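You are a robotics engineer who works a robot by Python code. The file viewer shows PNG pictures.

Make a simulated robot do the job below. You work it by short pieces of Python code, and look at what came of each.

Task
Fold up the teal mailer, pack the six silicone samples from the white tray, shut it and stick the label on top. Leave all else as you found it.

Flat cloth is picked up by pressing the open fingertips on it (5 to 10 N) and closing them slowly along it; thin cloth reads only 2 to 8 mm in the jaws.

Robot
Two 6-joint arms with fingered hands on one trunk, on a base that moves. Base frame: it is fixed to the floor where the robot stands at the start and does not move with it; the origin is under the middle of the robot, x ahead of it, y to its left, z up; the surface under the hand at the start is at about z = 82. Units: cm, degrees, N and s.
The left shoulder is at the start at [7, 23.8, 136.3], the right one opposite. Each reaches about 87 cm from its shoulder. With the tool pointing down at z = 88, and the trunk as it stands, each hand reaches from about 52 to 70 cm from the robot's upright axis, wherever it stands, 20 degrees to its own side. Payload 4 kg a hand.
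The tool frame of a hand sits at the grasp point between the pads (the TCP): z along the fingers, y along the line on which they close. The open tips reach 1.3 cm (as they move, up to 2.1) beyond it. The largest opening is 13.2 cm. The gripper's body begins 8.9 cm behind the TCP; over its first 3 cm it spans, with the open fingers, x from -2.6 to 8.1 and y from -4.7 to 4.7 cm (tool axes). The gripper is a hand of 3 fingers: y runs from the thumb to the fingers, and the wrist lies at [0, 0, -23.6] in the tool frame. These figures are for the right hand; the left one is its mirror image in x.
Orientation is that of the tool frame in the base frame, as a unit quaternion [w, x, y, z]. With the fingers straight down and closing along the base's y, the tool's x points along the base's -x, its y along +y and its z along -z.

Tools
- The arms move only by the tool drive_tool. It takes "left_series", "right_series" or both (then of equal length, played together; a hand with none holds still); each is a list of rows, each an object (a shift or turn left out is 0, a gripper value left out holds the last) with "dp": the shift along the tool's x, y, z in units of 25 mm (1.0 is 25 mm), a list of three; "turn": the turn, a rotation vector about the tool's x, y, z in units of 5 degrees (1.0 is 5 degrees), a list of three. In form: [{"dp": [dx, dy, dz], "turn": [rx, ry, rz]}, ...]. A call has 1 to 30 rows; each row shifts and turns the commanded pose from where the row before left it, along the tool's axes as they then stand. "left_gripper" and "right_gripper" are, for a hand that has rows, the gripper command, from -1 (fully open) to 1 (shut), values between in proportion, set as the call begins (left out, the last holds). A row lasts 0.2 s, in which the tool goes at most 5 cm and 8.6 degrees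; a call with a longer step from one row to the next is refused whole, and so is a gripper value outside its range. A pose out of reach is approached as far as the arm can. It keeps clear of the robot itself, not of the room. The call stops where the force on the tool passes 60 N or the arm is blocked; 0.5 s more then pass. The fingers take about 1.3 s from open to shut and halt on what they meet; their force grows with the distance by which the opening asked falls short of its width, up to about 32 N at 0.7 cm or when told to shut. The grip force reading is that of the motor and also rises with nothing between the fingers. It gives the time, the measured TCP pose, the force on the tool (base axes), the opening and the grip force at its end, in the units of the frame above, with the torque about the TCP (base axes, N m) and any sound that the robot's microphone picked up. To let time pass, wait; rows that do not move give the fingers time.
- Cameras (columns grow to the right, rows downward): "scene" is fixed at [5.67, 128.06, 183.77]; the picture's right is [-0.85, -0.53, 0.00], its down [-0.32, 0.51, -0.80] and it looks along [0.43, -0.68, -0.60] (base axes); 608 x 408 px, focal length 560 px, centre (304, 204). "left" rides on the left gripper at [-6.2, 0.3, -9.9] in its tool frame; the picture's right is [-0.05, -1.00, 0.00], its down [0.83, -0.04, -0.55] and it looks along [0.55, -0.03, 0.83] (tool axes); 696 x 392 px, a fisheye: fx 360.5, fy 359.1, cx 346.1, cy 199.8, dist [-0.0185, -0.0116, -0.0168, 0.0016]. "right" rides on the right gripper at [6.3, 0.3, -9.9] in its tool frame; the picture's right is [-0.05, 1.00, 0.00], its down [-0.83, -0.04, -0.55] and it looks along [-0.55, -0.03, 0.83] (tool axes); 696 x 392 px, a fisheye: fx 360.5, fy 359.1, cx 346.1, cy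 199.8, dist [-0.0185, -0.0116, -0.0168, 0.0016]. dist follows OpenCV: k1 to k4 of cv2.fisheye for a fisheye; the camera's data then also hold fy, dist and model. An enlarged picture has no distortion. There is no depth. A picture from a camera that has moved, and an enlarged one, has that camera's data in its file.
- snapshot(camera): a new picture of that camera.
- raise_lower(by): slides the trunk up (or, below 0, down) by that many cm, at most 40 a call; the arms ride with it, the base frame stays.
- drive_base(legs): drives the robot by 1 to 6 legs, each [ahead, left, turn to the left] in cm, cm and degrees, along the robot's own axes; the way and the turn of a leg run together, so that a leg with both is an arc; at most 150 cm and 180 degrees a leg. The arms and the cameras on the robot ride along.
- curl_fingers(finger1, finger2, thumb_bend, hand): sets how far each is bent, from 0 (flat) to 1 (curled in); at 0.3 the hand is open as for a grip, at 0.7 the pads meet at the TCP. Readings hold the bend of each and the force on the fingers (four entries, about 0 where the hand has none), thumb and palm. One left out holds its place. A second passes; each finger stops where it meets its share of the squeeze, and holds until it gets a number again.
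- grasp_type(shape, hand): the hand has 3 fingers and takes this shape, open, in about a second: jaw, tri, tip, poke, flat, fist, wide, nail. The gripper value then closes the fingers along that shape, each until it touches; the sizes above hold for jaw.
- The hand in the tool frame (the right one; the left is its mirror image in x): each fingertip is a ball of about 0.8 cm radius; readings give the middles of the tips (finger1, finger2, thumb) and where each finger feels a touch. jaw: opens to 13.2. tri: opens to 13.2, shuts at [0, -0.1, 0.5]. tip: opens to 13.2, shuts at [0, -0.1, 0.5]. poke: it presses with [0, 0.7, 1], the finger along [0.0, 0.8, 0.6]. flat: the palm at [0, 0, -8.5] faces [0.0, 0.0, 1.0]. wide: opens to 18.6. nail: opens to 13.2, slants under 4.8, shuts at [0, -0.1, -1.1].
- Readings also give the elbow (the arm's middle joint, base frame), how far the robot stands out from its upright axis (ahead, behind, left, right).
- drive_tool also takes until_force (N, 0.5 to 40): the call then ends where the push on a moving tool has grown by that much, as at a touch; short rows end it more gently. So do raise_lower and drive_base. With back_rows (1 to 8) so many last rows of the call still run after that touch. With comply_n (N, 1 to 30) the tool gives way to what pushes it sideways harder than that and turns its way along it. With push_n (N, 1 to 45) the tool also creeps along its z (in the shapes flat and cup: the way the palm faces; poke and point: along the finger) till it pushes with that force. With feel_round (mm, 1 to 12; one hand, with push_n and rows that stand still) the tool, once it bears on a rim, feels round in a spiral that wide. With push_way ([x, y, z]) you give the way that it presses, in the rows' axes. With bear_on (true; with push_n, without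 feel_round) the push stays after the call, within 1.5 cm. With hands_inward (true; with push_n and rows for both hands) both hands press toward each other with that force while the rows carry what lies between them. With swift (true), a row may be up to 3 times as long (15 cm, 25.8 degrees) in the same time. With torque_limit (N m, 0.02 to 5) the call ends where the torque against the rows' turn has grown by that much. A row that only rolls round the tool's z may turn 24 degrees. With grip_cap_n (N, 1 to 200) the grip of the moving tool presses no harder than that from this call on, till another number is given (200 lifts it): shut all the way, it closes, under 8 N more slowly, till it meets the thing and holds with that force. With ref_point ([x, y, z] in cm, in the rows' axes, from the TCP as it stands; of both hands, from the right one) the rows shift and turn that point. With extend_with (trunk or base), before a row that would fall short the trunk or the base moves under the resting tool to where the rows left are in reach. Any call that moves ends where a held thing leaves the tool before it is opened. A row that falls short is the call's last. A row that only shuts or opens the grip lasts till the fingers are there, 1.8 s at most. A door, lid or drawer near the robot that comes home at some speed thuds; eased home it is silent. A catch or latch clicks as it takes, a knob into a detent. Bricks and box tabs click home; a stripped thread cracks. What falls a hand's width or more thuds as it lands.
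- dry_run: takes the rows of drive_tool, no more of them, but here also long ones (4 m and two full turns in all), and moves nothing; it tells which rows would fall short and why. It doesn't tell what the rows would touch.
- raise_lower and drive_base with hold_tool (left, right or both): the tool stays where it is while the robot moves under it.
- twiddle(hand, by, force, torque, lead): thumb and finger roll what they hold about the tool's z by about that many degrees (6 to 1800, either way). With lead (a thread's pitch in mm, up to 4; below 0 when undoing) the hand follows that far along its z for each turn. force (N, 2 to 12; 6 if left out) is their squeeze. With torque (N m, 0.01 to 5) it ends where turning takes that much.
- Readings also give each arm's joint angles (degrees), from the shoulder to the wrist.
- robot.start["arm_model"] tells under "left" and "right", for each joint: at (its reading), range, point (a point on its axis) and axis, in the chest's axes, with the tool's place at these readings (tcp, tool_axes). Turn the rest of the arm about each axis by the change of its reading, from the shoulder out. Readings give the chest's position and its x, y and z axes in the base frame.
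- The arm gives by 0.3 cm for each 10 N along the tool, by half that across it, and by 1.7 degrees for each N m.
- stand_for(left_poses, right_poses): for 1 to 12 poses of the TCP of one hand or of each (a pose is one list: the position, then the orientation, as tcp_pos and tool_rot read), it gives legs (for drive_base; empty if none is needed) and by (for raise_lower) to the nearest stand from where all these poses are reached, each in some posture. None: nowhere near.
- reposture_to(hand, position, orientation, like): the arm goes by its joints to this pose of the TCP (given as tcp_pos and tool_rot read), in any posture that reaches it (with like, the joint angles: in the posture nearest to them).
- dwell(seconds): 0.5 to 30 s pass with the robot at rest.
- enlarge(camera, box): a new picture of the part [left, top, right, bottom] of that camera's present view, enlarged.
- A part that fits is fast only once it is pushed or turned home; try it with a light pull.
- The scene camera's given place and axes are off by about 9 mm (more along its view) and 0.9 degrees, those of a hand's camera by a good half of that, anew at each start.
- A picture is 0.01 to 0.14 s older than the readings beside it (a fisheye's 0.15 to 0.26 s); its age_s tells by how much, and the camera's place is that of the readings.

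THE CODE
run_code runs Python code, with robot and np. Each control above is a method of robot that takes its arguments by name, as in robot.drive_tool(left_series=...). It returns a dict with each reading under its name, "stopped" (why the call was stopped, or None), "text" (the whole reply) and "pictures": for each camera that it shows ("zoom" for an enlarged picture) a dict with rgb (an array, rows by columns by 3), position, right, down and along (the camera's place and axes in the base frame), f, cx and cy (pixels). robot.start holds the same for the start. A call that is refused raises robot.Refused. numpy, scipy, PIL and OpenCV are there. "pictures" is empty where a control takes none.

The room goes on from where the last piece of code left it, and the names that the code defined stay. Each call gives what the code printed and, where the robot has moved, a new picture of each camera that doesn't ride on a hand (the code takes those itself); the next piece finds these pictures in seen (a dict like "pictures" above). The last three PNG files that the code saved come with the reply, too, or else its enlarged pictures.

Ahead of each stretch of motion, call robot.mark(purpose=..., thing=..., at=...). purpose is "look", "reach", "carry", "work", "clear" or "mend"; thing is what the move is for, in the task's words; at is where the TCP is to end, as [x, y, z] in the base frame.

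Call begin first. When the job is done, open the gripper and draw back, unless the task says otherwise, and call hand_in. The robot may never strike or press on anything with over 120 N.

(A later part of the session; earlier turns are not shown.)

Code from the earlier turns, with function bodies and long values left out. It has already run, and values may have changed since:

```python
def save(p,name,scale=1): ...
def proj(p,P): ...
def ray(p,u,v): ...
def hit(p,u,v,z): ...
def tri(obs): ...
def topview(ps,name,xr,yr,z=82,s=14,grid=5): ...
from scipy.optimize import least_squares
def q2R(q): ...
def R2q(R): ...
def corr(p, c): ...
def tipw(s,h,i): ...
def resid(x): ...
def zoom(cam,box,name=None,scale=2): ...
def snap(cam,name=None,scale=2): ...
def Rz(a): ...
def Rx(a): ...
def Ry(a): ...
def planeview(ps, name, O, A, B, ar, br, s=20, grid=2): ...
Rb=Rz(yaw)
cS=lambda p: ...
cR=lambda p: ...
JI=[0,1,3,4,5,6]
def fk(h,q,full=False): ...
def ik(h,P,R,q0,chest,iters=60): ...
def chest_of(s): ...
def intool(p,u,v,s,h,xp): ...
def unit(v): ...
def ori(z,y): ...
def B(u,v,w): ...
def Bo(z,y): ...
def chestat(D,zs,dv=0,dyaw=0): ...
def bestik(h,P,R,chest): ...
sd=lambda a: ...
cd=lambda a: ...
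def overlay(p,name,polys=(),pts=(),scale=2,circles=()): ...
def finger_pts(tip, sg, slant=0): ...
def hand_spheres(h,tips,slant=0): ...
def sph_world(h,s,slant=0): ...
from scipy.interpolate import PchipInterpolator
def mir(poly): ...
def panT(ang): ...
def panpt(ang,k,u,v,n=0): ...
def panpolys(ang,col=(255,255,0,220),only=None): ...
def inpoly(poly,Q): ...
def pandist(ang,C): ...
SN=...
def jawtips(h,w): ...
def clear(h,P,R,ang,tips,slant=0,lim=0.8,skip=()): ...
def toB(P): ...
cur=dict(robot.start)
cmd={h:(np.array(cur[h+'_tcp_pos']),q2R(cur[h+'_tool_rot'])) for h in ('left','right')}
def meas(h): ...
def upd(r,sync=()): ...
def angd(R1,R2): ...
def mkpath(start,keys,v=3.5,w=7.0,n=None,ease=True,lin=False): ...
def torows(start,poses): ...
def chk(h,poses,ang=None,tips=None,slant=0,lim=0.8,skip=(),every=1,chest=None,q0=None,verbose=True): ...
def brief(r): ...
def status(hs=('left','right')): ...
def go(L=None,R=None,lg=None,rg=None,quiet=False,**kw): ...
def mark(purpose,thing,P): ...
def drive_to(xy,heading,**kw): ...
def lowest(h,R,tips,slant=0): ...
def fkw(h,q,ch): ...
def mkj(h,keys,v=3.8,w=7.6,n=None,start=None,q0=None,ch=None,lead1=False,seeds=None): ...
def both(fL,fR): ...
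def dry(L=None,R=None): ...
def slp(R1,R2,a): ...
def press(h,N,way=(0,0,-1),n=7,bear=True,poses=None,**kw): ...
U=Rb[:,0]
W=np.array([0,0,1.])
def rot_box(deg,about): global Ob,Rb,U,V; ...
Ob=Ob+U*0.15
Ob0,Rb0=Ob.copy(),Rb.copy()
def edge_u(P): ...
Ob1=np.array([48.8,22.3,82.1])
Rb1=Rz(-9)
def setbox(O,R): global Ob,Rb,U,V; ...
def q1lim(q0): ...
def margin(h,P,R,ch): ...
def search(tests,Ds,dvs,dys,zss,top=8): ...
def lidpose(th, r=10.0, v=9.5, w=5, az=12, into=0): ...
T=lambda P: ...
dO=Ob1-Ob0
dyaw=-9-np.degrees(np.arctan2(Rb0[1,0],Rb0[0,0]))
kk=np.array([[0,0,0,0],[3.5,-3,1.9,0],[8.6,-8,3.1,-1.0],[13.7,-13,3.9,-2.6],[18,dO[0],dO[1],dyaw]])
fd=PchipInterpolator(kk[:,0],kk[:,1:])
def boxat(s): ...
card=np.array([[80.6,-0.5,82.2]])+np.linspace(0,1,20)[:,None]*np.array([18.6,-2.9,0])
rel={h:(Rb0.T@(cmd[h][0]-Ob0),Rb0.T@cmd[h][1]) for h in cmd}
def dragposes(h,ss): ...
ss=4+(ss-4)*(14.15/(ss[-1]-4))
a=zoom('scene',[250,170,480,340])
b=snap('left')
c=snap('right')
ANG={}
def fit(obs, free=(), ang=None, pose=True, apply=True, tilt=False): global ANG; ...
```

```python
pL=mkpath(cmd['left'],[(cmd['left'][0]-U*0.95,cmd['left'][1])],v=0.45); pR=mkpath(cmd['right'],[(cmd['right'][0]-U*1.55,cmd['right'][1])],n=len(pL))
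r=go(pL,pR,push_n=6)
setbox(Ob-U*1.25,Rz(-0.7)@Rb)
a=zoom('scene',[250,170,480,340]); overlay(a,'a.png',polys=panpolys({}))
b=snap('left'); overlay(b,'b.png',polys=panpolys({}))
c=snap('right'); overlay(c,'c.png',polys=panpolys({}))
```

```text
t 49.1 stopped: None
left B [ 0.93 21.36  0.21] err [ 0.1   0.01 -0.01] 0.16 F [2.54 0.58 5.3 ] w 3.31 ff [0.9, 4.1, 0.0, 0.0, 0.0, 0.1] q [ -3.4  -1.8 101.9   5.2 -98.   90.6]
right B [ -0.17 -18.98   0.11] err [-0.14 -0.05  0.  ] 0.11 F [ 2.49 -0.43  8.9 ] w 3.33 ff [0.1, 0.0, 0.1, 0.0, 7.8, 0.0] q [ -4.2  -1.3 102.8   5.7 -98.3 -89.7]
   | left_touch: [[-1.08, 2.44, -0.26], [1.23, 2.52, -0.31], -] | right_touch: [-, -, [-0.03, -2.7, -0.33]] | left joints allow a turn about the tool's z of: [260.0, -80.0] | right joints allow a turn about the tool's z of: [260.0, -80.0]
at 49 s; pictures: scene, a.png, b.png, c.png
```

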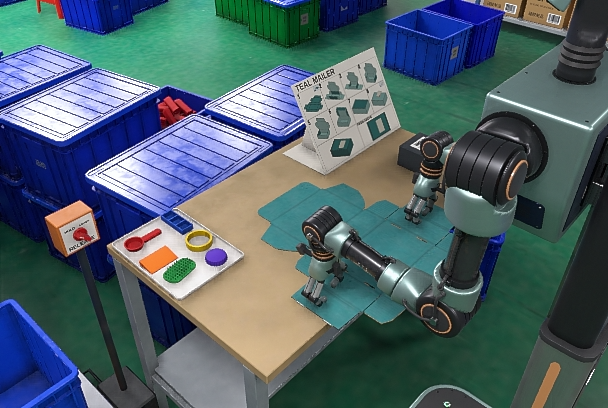

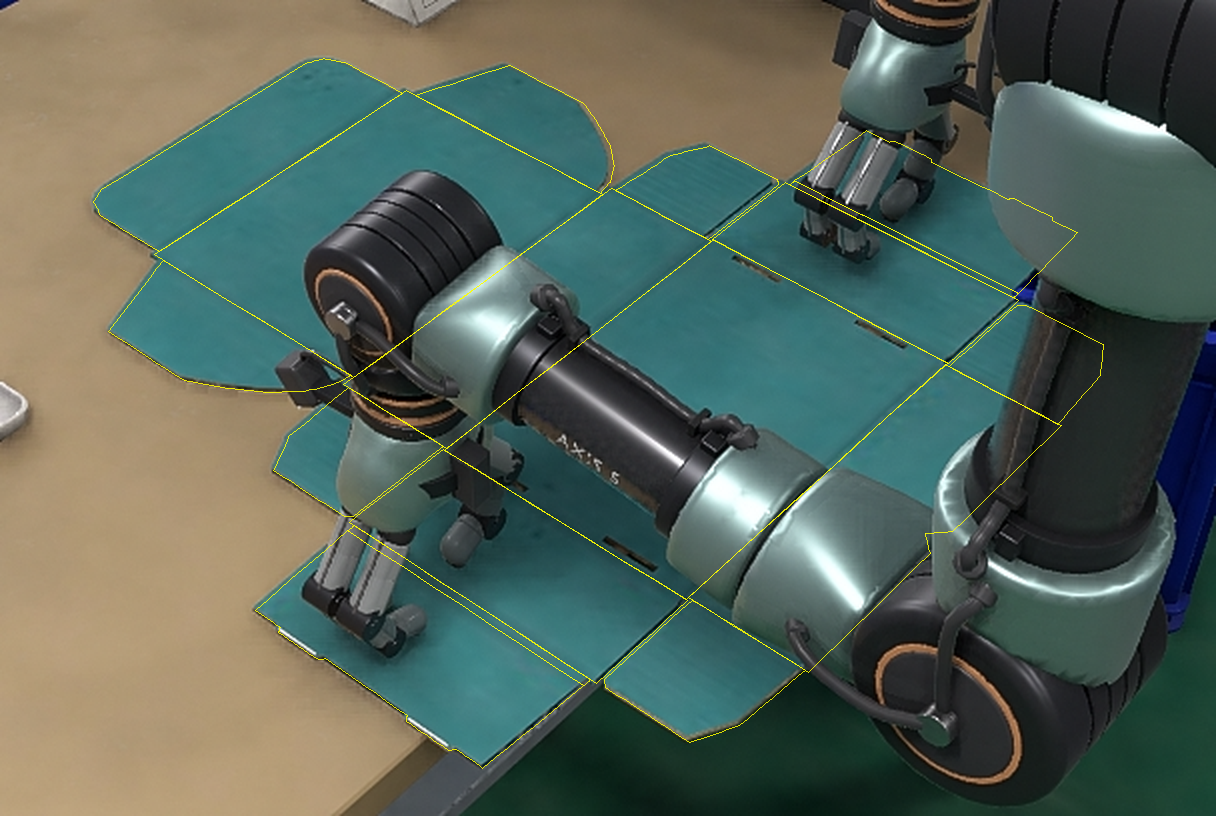

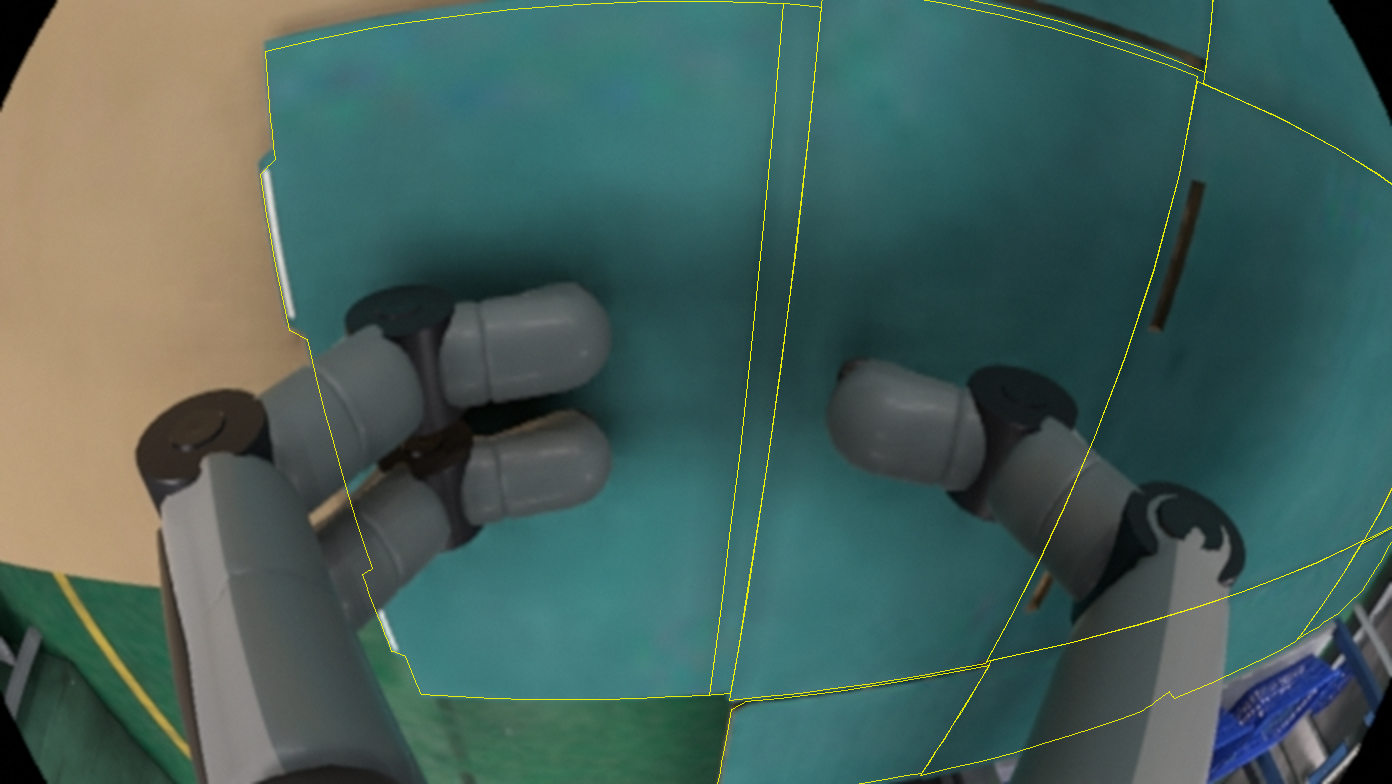

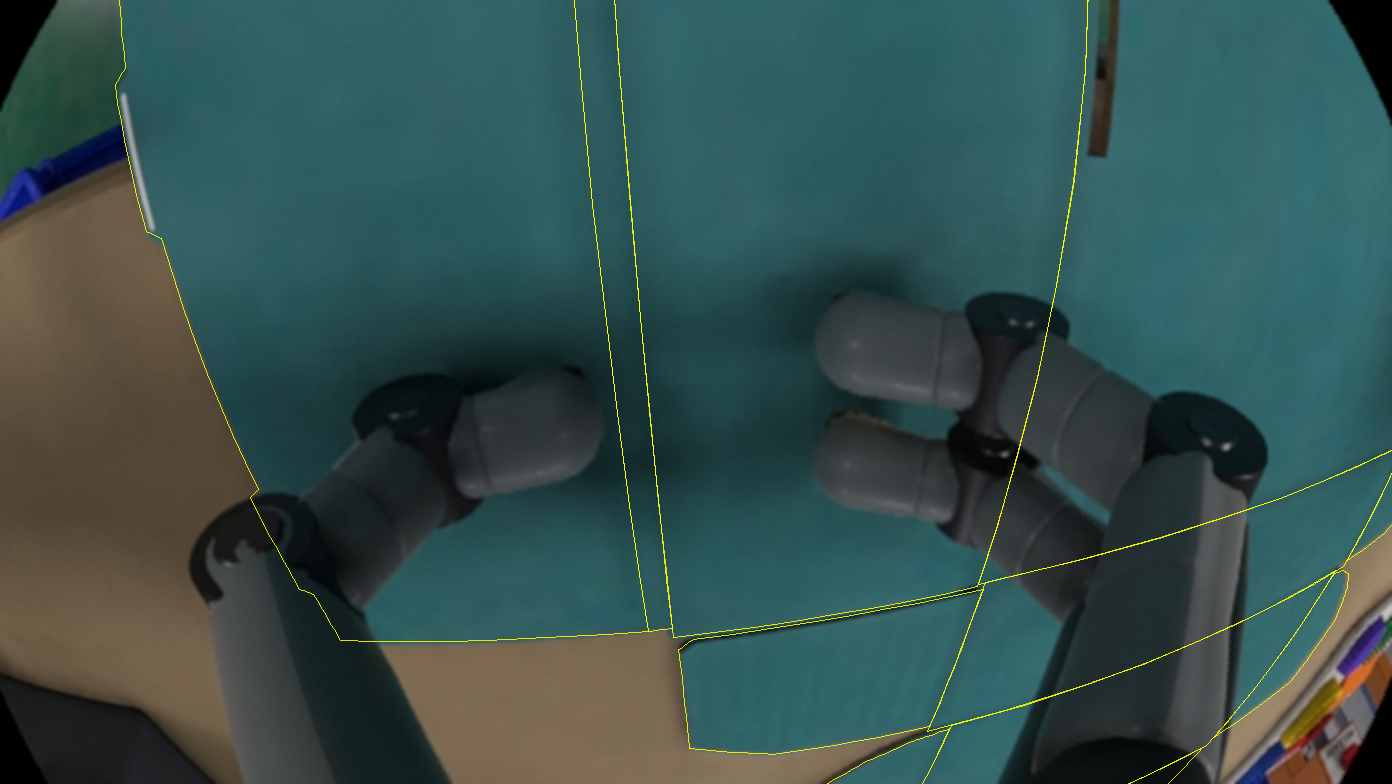

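```python
print(edge_u(Ob))
RtR=Bo([.3,.66,-.69],[1,0,0]); tipsS=jawtips('right',0.6)
def contact_pose(h,R,tips,target,slant=0):
    # TCP so that the lowest sphere's bottom is at target
    S=hand_spheres(h,tips,slant); C=S[:,:3]@R.T; i=(C[:,2]-S[:,3]).argmin(); return np.asarray(target)-C[i]+W*S[i,3],SN[i]
PtR,nm=contact_pose('right',RtR,tipsS,B(-7.0,-8,0.3)); print(toB(PtR),nm)
RiL=Bo([sd(15),-cd(15)*cd(18),-sd(18)],[0,0,-1]); tL=np.array([0,4.3,0.5])
PiL=B(15,24,2.6)-RiL@tL
up=lambda h,d:(cmd[h][0]+W*d,cmd[h][1])
sL,sR=up('left',2.2),up('right',2.2)
kL=[(B(7,24,6.5),slp(sL[1],RiL,0.45)),(PiL,RiL)]; kR=[(PtR+W*4.5,RtR)]
pL,pR=both(lambda n:mkpath(sL,kL,3.8,7.8,n=n),lambda n:mkpath(sR,kR,3.8,7.8,n=n))
chk('left',pL,{},jawtips('left',7),every=2); chk('right',pR,{},jawtips('right',13),every=2)
dry([sL]+pL,[sR]+pR)
```

```text
3.6308296110293328
[-8.2  -7.23  2.04] f2tip
l 0 [ 2.3 21.7  2.8] q [  -2.    1.  105.   11. -102.   93.]   {'iL': ('f2tip', 0.64)}
l 2 [ 3.7 22.7  4.5] q [ -1.  11. 104.  30. -99.  99.]   {}
l 4 [ 5.4 23.6  5.9] q [  1.  19. 100.  47. -93. 101.]   {}
l 6 [ 7.3 24.   6.5] q [  2.  24.  93.  61. -87.  99.]   {}
l 8 [ 9.3 24.2  6.7] q [  5.  25.  84.  72. -83.  93.]   {}
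l 10 [11.5 24.   6.8] q [  9.  25.  73.  82. -81.  86.]   {}
l 12 [13.9 23.6  6.8] q [ 15.  23.  59.  91. -82.  77.]   {}
l 14 [15.2 23.2  6.8] q [ 19.  21.  49.  94. -83.  72.]   {}
left min margin 13.2
r 0 [  1.  -18.6   2.5] q [  -4.   -1.  106.    7. -103.  -86.]   {'iR': ('thtip', -0.01), 'table': ('thtip', 0.29)}
r 2 [ -0.3 -17.    3. ] q [  -5.    0.  108.   15. -104.  -71.]   {'iR': ('thtip', -0.08), 'table': ('thtip', 0.22)}
r 4 [ -1.7 -15.2   3.7] q [  -8.    3.  110.   24. -102.  -55.]   {'oR': ('thtip', 0.51), 'sR': ('thtip', 0.17), 'iR': ('thtip', 0.05), 'table': ('thtip', 0.35)}
r 6 [ -3.2 -13.5   4.3] q [-12.   4. 113.  32. -98. -40.]   {'eFR': ('thtip', 0.41), 'oR': ('thtip', 0.4), 'table': ('thtip', 0.7)}
r 8 [ -4.6 -11.7   4.9] q [-17.   6. 116.  39. -92. -27.]   {}
r 10 [-6.  -9.9  5.6] q [-23.   5. 119.  42. -84. -14.]   {}
r 12 [-7.4 -8.2  6.2] q [-30.   3. 122.  44. -76.  -4.]   {}
r 14 [-8.2 -7.2  6.5] q [-34.   1. 124.  44. -72.   0.]   {}
right min margin 11.3
every row is in reach
at 49 s; pictures: scene
```

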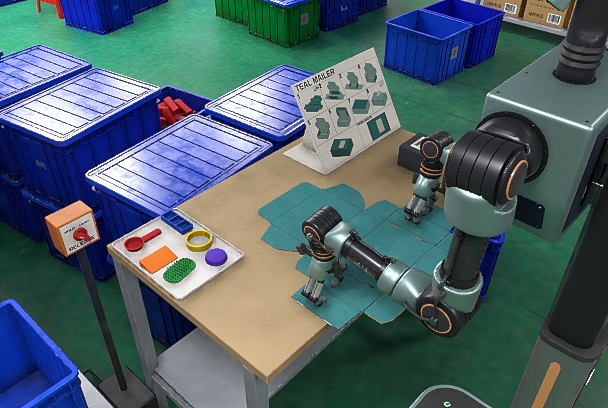

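```python
mark('reach','back wall of the teal mailer (right hand tips the blank)',PiL)
sL,sR=up('left',3.0),up('right',3.8)
r=go(mkpath(cmd['left'],[sL],n=2),mkpath(cmd['right'],[sR],n=2),quiet=True)
r=upd(robot.grasp_type(shape='jaw',hand='right'),sync=('left','right'))
kR=[(B(-3.5,-13.5,5),slp(cmd['right'][1],RtR,0.45)),(PtR+W*0.9,RtR)]
pL,pR=both(lambda n:mkpath(cmd['left'],kL,3.8,7.8,n=n),lambda n:mkpath(cmd['right'],kR,3.8,7.8,n=n))
r=go(pL,pR,lg=-0.06,rg=0.92); print(cur['left_fingertips'],cur['right_fingertips'])
a=zoom('scene',[250,170,480,340]); overlay(a,'a.png',polys=panpolys({}))
b=snap('left'); overlay(b,'b.png',polys=panpolys({}))
```

```text
t 55.1 stopped: None
left B [15.09 23.22  6.93] err [-0.14  0.03  0.09] 0.16 F [-0.64  0.2   0.7 ] w 6.99 ff [0.0, 0.0, 0.0, 0.1, 0.1, 0.1] q [ 18.1  21.4  51.5  94.7 -82.8  73.3]
right B [-8.15 -6.99  2.91] err [ 0.05  0.24 -0.03] 0.45 F [-0.01  0.71  0.  ] w 0.53 ff [0.1, 0.0, 0.0, 0.0, 0.0, 0.0] q [-33.7   0.4 117.2  45.5 -67.5  -4.4]
   | left joints allow a turn about the tool's z of: [240.0, -100.0] | right joints allow a turn about the tool's z of: [170.0, -160.0]
[[-1.17, 4.28, 0.27], [1.2, 4.29, 0.42], [-0.03, -4.39, 0.35]] [[1.24, 1.02, 0.5], [-1.2, 0.96, 0.5], [-0.02, -1.15, 0.43]]
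at 55 s; pictures: scene, a.png, b.png
```

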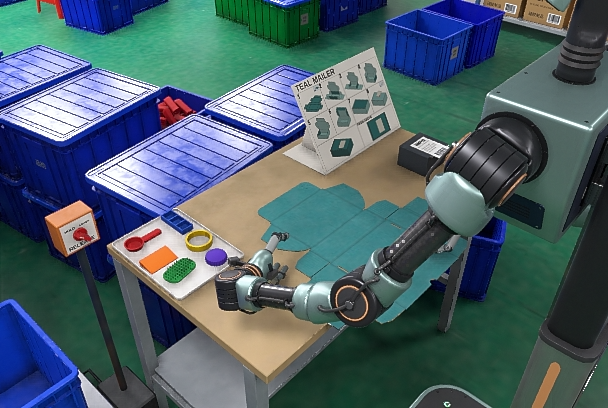

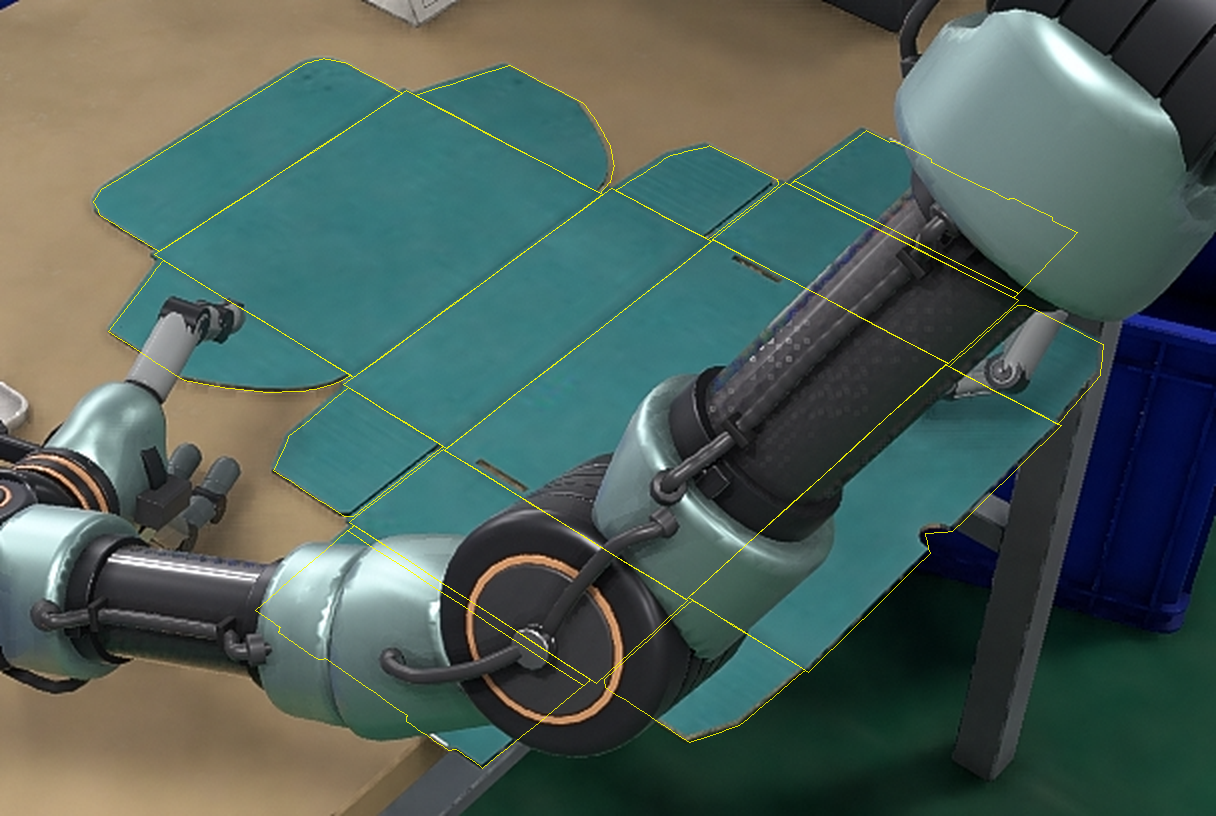

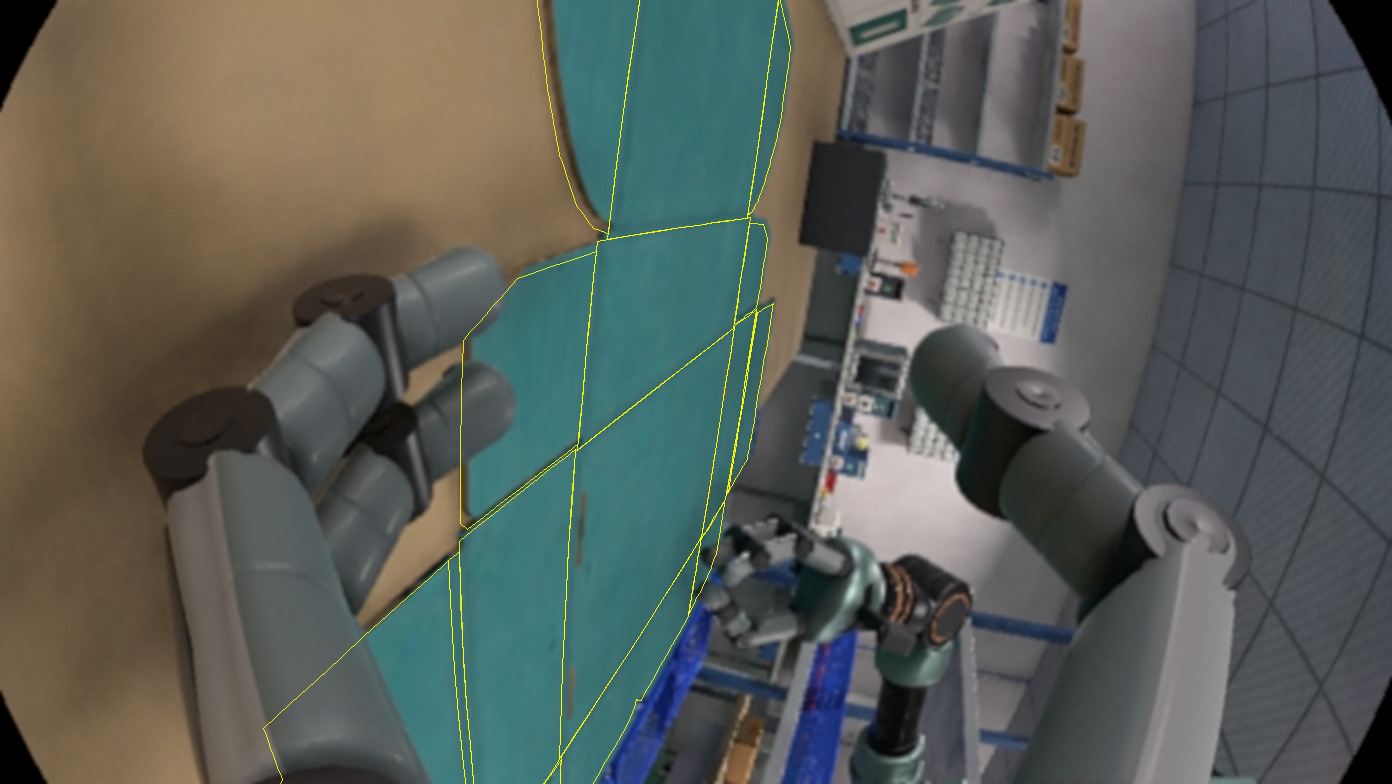

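```python
P,R=cmd['right']
pR=mkpath(cmd['right'],[(P-W*0.8,R)],n=2,ease=False)+mkpath((P-W*0.8,R),[(P-W*2.15+U*0.1,R)],n=7)
mark('work','tip the blank over the table edge to raise its lid',pR[-1][0])
r=go(R=pR)
a=zoom('scene',[250,170,480,340],'a.png')
b=snap('left','b.png')
c=snap('right','c.png')
```

```text
t 57.4 stopped: None
right B [-7.89 -7.01  0.87] err [0.21 0.22 0.08] 0.34 F [-1.25  0.81  4.5 ] w 0.6 ff [0.1, 4.1, 0.1, 0.0, 0.0, 0.1] q [-32.5   0.4 112.7  46.6 -65.1  -7.1]
   | right_touch: [-, [-1.59, 0.86, 1.38], -] | right joints allow a turn about the tool's z of: [180.0, -160.0]
at 57 s; pictures: scene, a.png, b.png, c.png
```

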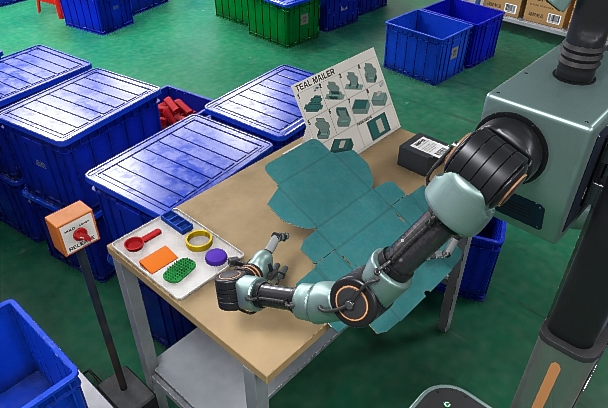

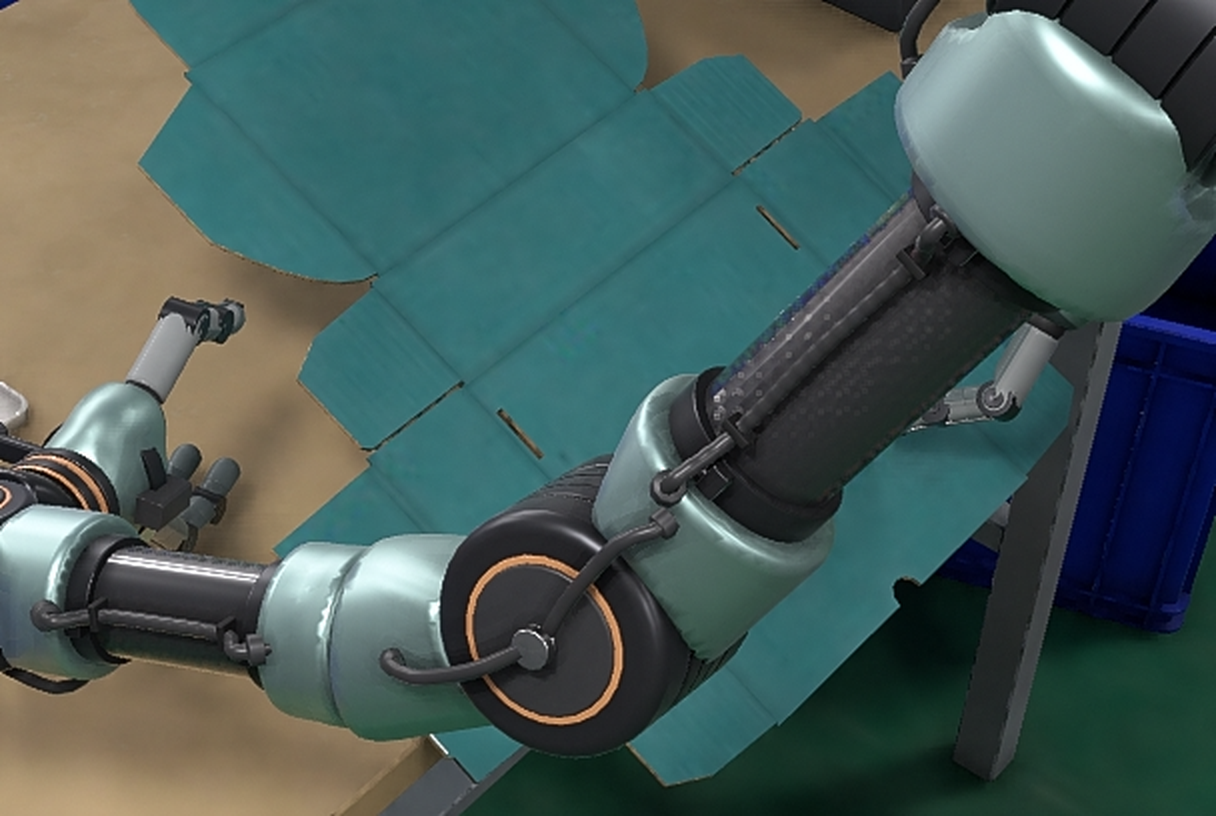

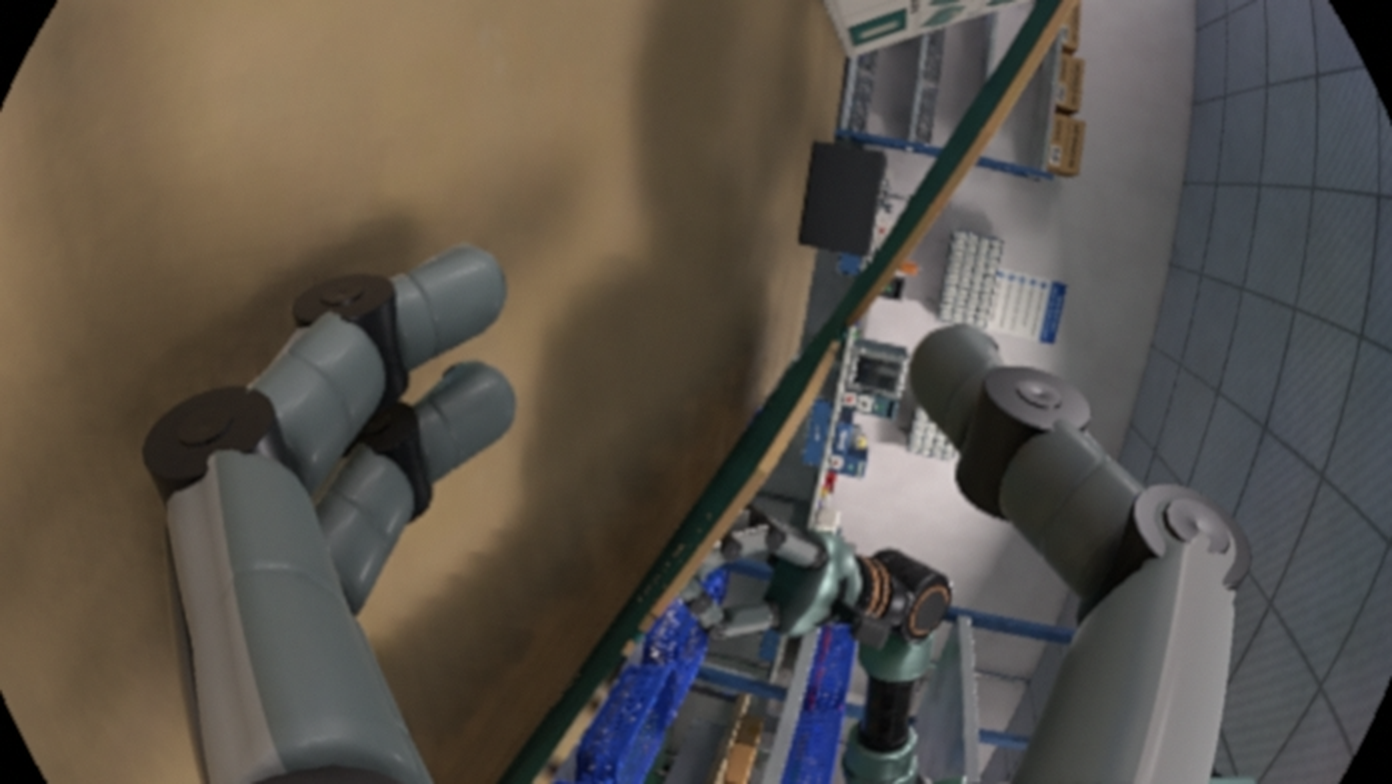

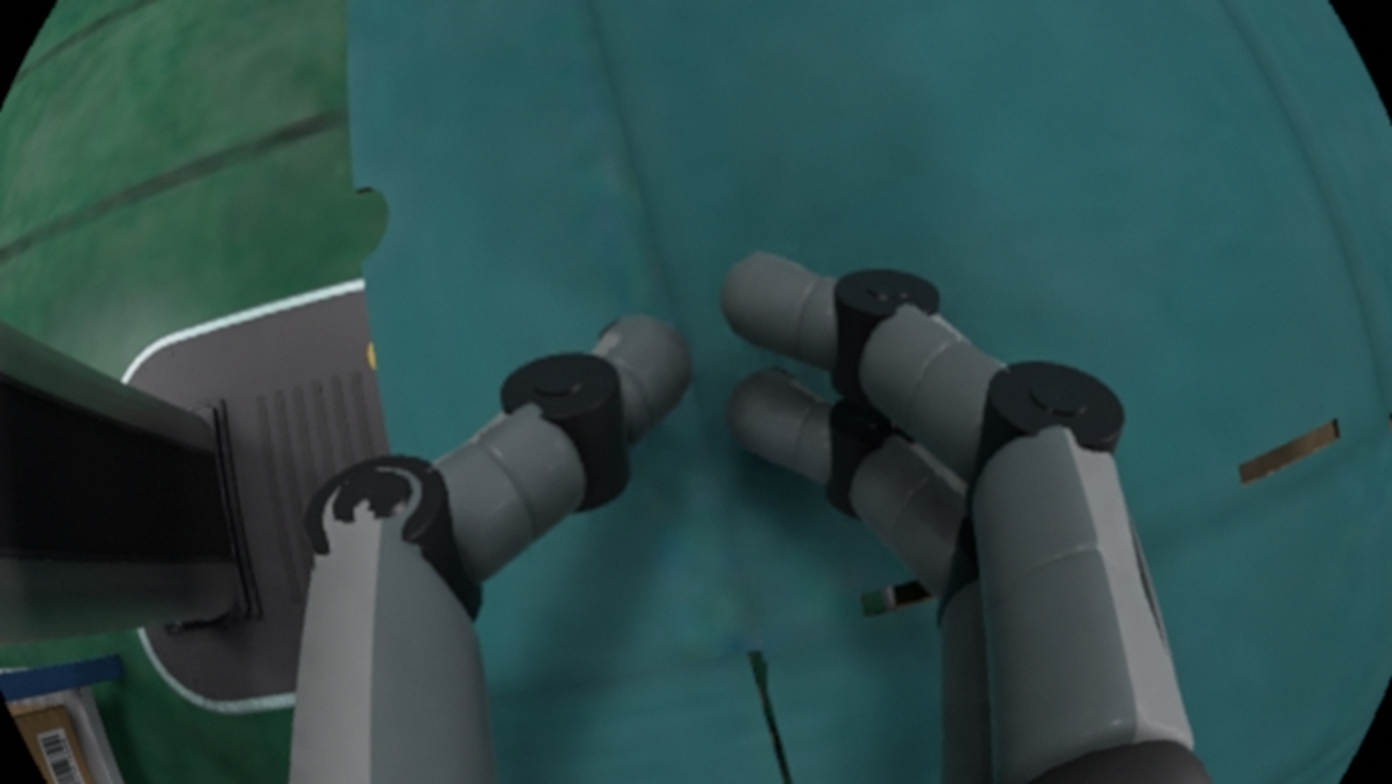

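```python
Of,Rf=Ob.copy(),Rb.copy()   # flat pose
def tiltbox(O,R,t,ue=-3.6):
    piv=O+R@[ue,0,0]; R2=R@Ry(-t); return piv-R2@[ue,0,0],R2
obs=[(139,162,'flL',28.5,18.1),(297,379,'eKL',13.8,19.95),(741,56,'eKR',13.8,-19.95),(668,786,'eFL',-13.8,19.95),(780,724,'F',-15.5,12.25),(480,782,'iL',-7.5,28),(892,72,'iR',7.5,-28),(462,383,'base',8.2,12.3),(733,175,'base',8.2,-12.3),(375,277,'lid',15.7,11.4),(186,74,'lid',31.5,11.4)]
def f(x):
    setbox(*tiltbox(Of+Rf@[x[0],x[1],0],Rz(x[2])@Rf,x[3],-3.6-x[0])); an={'K':x[4],'lid':x[5],'F':x[6]}
    return np.concatenate([np.cross(panpt(an,k,pu,pv)-a['position'],ray(a,u/2,v/2)) for u,v,k,pu,pv in obs])
s=least_squares(f,[0,0,0,20,0,0,0]); print(s.x,np.linalg.norm(s.fun.reshape(-1,3),axis=1).round(2)); f(s.x); xt=s.x; ANG={'K':xt[4],'lid':xt[5],'F':xt[6]}
overlay(b,'b.png',polys=panpolys(ANG))
```

```text
[ 0.23 -0.21  0.26 25.66 -3.16  2.35  0.37] [0.18 0.06 0.05 0.1  0.08 0.14 0.18 0.19 0.11 0.25 0.13]
at 57 s; pictures: b.png
```

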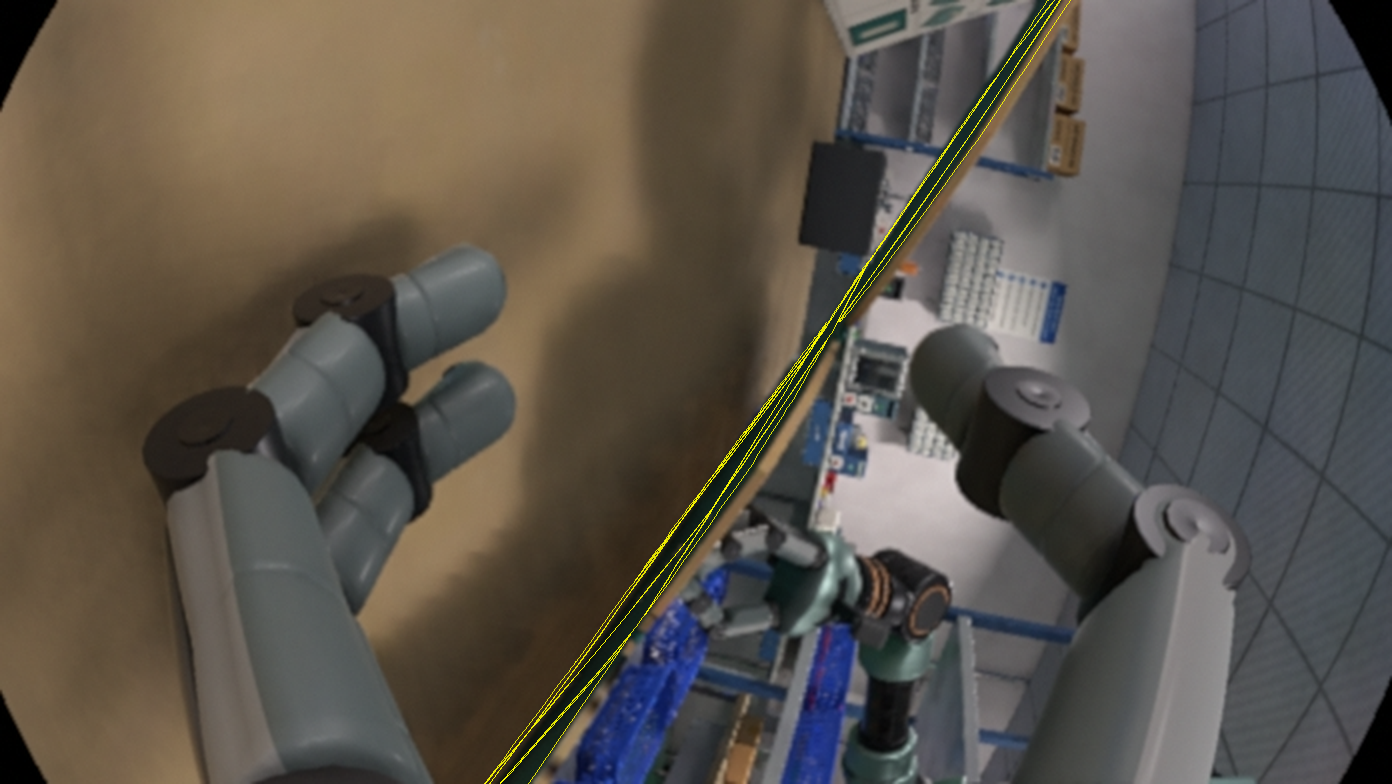

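```python
Of=Of+Rf@[0.15,-0.1,0]; Rf=Rz(0.15)@Rf; setbox(Of,Rf); ANG={}
tipsL=[list(t) for t in cur['left_fingertips']]
def lidpose(th,r=12.5,v=10.0,az=20,into=0,gap=0.0,piv=(8.1,0.1)):
    e=np.array([cd(th),0,sd(th)]); n=np.array([sd(th),0,-cd(th)])
    z=unit((np.array([0,-1,0])*cd(az)+e*sd(az))*cd(into)+n*sd(into)); R=ori(z,n)
    tip=np.array([piv[0],v,piv[1]])+e*r+n*(0.92+gap)
    return B(*(tip-R@np.array([0,4.29,0.35]))),Rb@R
def hs(h,P,R,ang,tips,slant=15,lim=0.8,frame=None):
    if frame: O,R0=Ob.copy(),Rb.copy(); setbox(*frame)
    c=clear(h,P,R,ang,tips,slant,lim)
    if frame: setbox(O,R0)
    return c
Pin=lidpose(13,r=24.4,az=20,into=5,piv=(-3.6,0.1)); print(toB(Pin[0]),margin('left',*Pin,chest_of(cur)))
for t in (13,16,19,22,25.7): print(t,hs('left',*Pin,{},tipsL,frame=tiltbox(Of,Rf,t)))
for th in (25,40,60,80,100,110,120,130):
    az=np.interp(th,[25,60,100],[20,5,-15]); p=lidpose(th,az=az,into=np.interp(th,[25,60],[5,0]))
    m,q=margin('left',*p,chest_of(cur)); print(th,toB(p[0]).round(1),round(m),q[JI].round(0),hs('left',*p,{'K':th},tipsL))
for zdir,ydir in (([.4,.62,-.67],[1,0,0]),([.55,.58,-.6],[1,0,0]),([.55,.58,-.6],[1,.6,.6]),([.55,.58,-.6],[.3,1,.6])):
    Rh=Bo(zdir,ydir); Ph,nm=contact_pose('right',Rh,tipsS,B(1,-6,0.2),15); m,q=margin('right',Ph,Rh,chest_of(cur))
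    print(zdir,ydir,nm,round(m),q[JI].round(0),[(th,{k:v for k,v in hs('right',Ph,Rh,{'K':th},tipsS).items() if k not in('base','table')}) for th in (110,120,130)])
```

```text
[19.42  9.98  8.89] (np.float64(15.10250600441266), array([ 25.68,   6.66,   0.  ,  35.1 , 103.49, -77.17,  48.33]))
13 {'lid': ('f1tip', 0.0), 'flL': ('f1d', 0.08), 'eKL': ('f2p', 0.46)}
16 {'eKL': ('palm', 0.59)}
19 {'eKL': ('palm', 0.38)}
22 {'eKL': ('box', 0.39)}
25.7 {'eKL': ('box', -0.52)}
25 [18.  10.   8.5] 8 [ 27.   6.  28. 108. -81.  31.] {'lid': ('f1tip', 0.0), 'flL': ('f1d', 0.08), 'eKL': ('f2p', 0.27)}
40 [15.5 10.1 10.7] 11 [ 27.   7.  31. 106. -89.  19.] {'lid': ('f1tip', 0.01), 'flL': ('f1d', 0.13)}
60 [11.4 10.3 12.6] 19 [ 21.   9.  46. 101. -96.   8.] {'lid': ('f1tip', 0.01), 'flL': ('f1d', 0.21)}
80 [ 7.  10.3 13. ] 21 [ 10.  11.  69.  95. -94.  -1.] {'lid': ('f1tip', 0.01), 'flL': ('f1p', -0.2)}
100 [ 2.6 10.3 11.9] 28 [ -2.  13.  89.  88. -87. -13.] {'lid': ('f1tip', 0.01), 'flL': ('f1p', -0.41)}
110 [ 0.6 10.3 10.8] 32 [ -7.  13.  91.  90. -83. -26.] {'lid': ('f1tip', 0.01), 'flL': ('f1p', -0.41)}
120 [-1.1 10.3  9.3] 35 [-12.  13.  91.  92. -80. -39.] {'lid': ('f1tip', 0.01), 'flL': ('f1p', -0.41)}
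130 [-2.6 10.3  7.6] 36 [-14.  13.  89.  94. -78. -54.] {'lid': ('f1tip', 0.01), 'flL': ('f1p', -0.41)}
[0.4, 0.62, -0.67] [1, 0, 0] f2tip 7 [-22.  -6. 107.  40. -64.  -5.] [(110, {}), (120, {}), (130, {'K': ('f2PIP', 0.69), 'lid': ('cam', -1.71), 'flR': ('palm', -1.11)})]
[0.55, 0.58, -0.6] [1, 0, 0] thtip 10 [-24.  -4. 105.  46. -51.  -9.] [(110, {}), (120, {'K': ('f1PIP', 0.68), 'lid': ('f1PIP', 0.33), 'flR': ('f1p', 0.75)}), (130, {'K': ('f1m', -0.26), 'lid': ('cam', -1.25), 'flR': ('f1p', -0.99), 'eKR': ('f2PIP', 0.06)})]
[0.55, 0.58, -0.6] [1, 0.6, 0.6] thtip 6 [-25.  -6. 106.  44. -52. -54.] [(110, {}), (120, {'lid': ('f2PIP', 0.38)}), (130, {'K': ('f2m', 0.09), 'lid': ('f2p', -1.21), 'flR': ('f2p', -0.65)})]
[0.55, 0.58, -0.6] [0.3, 1, 0.6] thtip 4 [-26.  -7. 107.  43. -52. -95.] [(110, {}), (120, {}), (130, {'lid': ('f2PIP', 0.14), 'flR': ('box', -0.38)})]
at 57 s; pictures: none, as the robot has not moved
```

```python
P,R=cmd['right']
kL=[(B(17.6,19.5,8.4),slp(cmd['left'][1],Pin[1],0.7)),Pin]
pL=mkpath(cmd['left'],kL,2.2,5); n=len(pL)
pR=mkpath(cmd['right'],[(P+W*0.5-U*0.05,R)],n=5); pR+= [pR[-1]]*(n-5)
for i,(p_,r_) in enumerate(pL): print(i,toB(p_).round(1),hs('left',p_,r_,{},tipsL,frame=tiltbox(Of,Rf,np.interp(i,[0,5],[25.7,16]))))
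dry(pL,pR)
mark('reach','under the lid of the teal mailer',Pin[0])
r=go(pL,pR)
a=zoom('scene',[250,130,480,340],'a.png')
b=snap('left','b.png')
```

```text
0 [15.6 22.8  7.2] {}
1 [16.4 21.9  7.7] {}
2 [17.2 20.6  8.2] {}
3 [17.7 19.   8.5] {}
4 [18.1 17.2  8.6] {}
5 [18.5 15.1  8.8] {}
6 [19.  12.8  8.9] {}
7 [19.3 10.9  8.9] {}
8 [19.4 10.   8.9] {'eKL': ('palm', 0.59)}
every row is in reach
t 59.7 stopped: None
left B [19.27 10.02  8.94] err [-0.15  0.04  0.05] 0.35 F [ 0.21 -0.68  0.1 ] w 6.99 ff [0.0, 0.0, 0.0, 0.0, 0.0, 0.1] q [ 23.9   6.8  38.7 103.2 -76.6  50. ]
right B [-8.24 -6.73  1.26] err [ 0.08  0.38 -0.03] 0.34 F [-2.01 -0.12  4.6 ] w 0.59 ff [0.0, 4.5, 0.1, 0.0, 0.0, 0.0] q [-33.    0.3 113.7  46.3 -65.6  -6.6]
   | right_touch: [-, [-1.63, 0.87, 1.39], -] | left joints allow a turn about the tool's z of: [220.0, -120.0] | right joints allow a turn about the tool's z of: [170.0, -160.0]
at 60 s; pictures: scene, a.png, b.png
```

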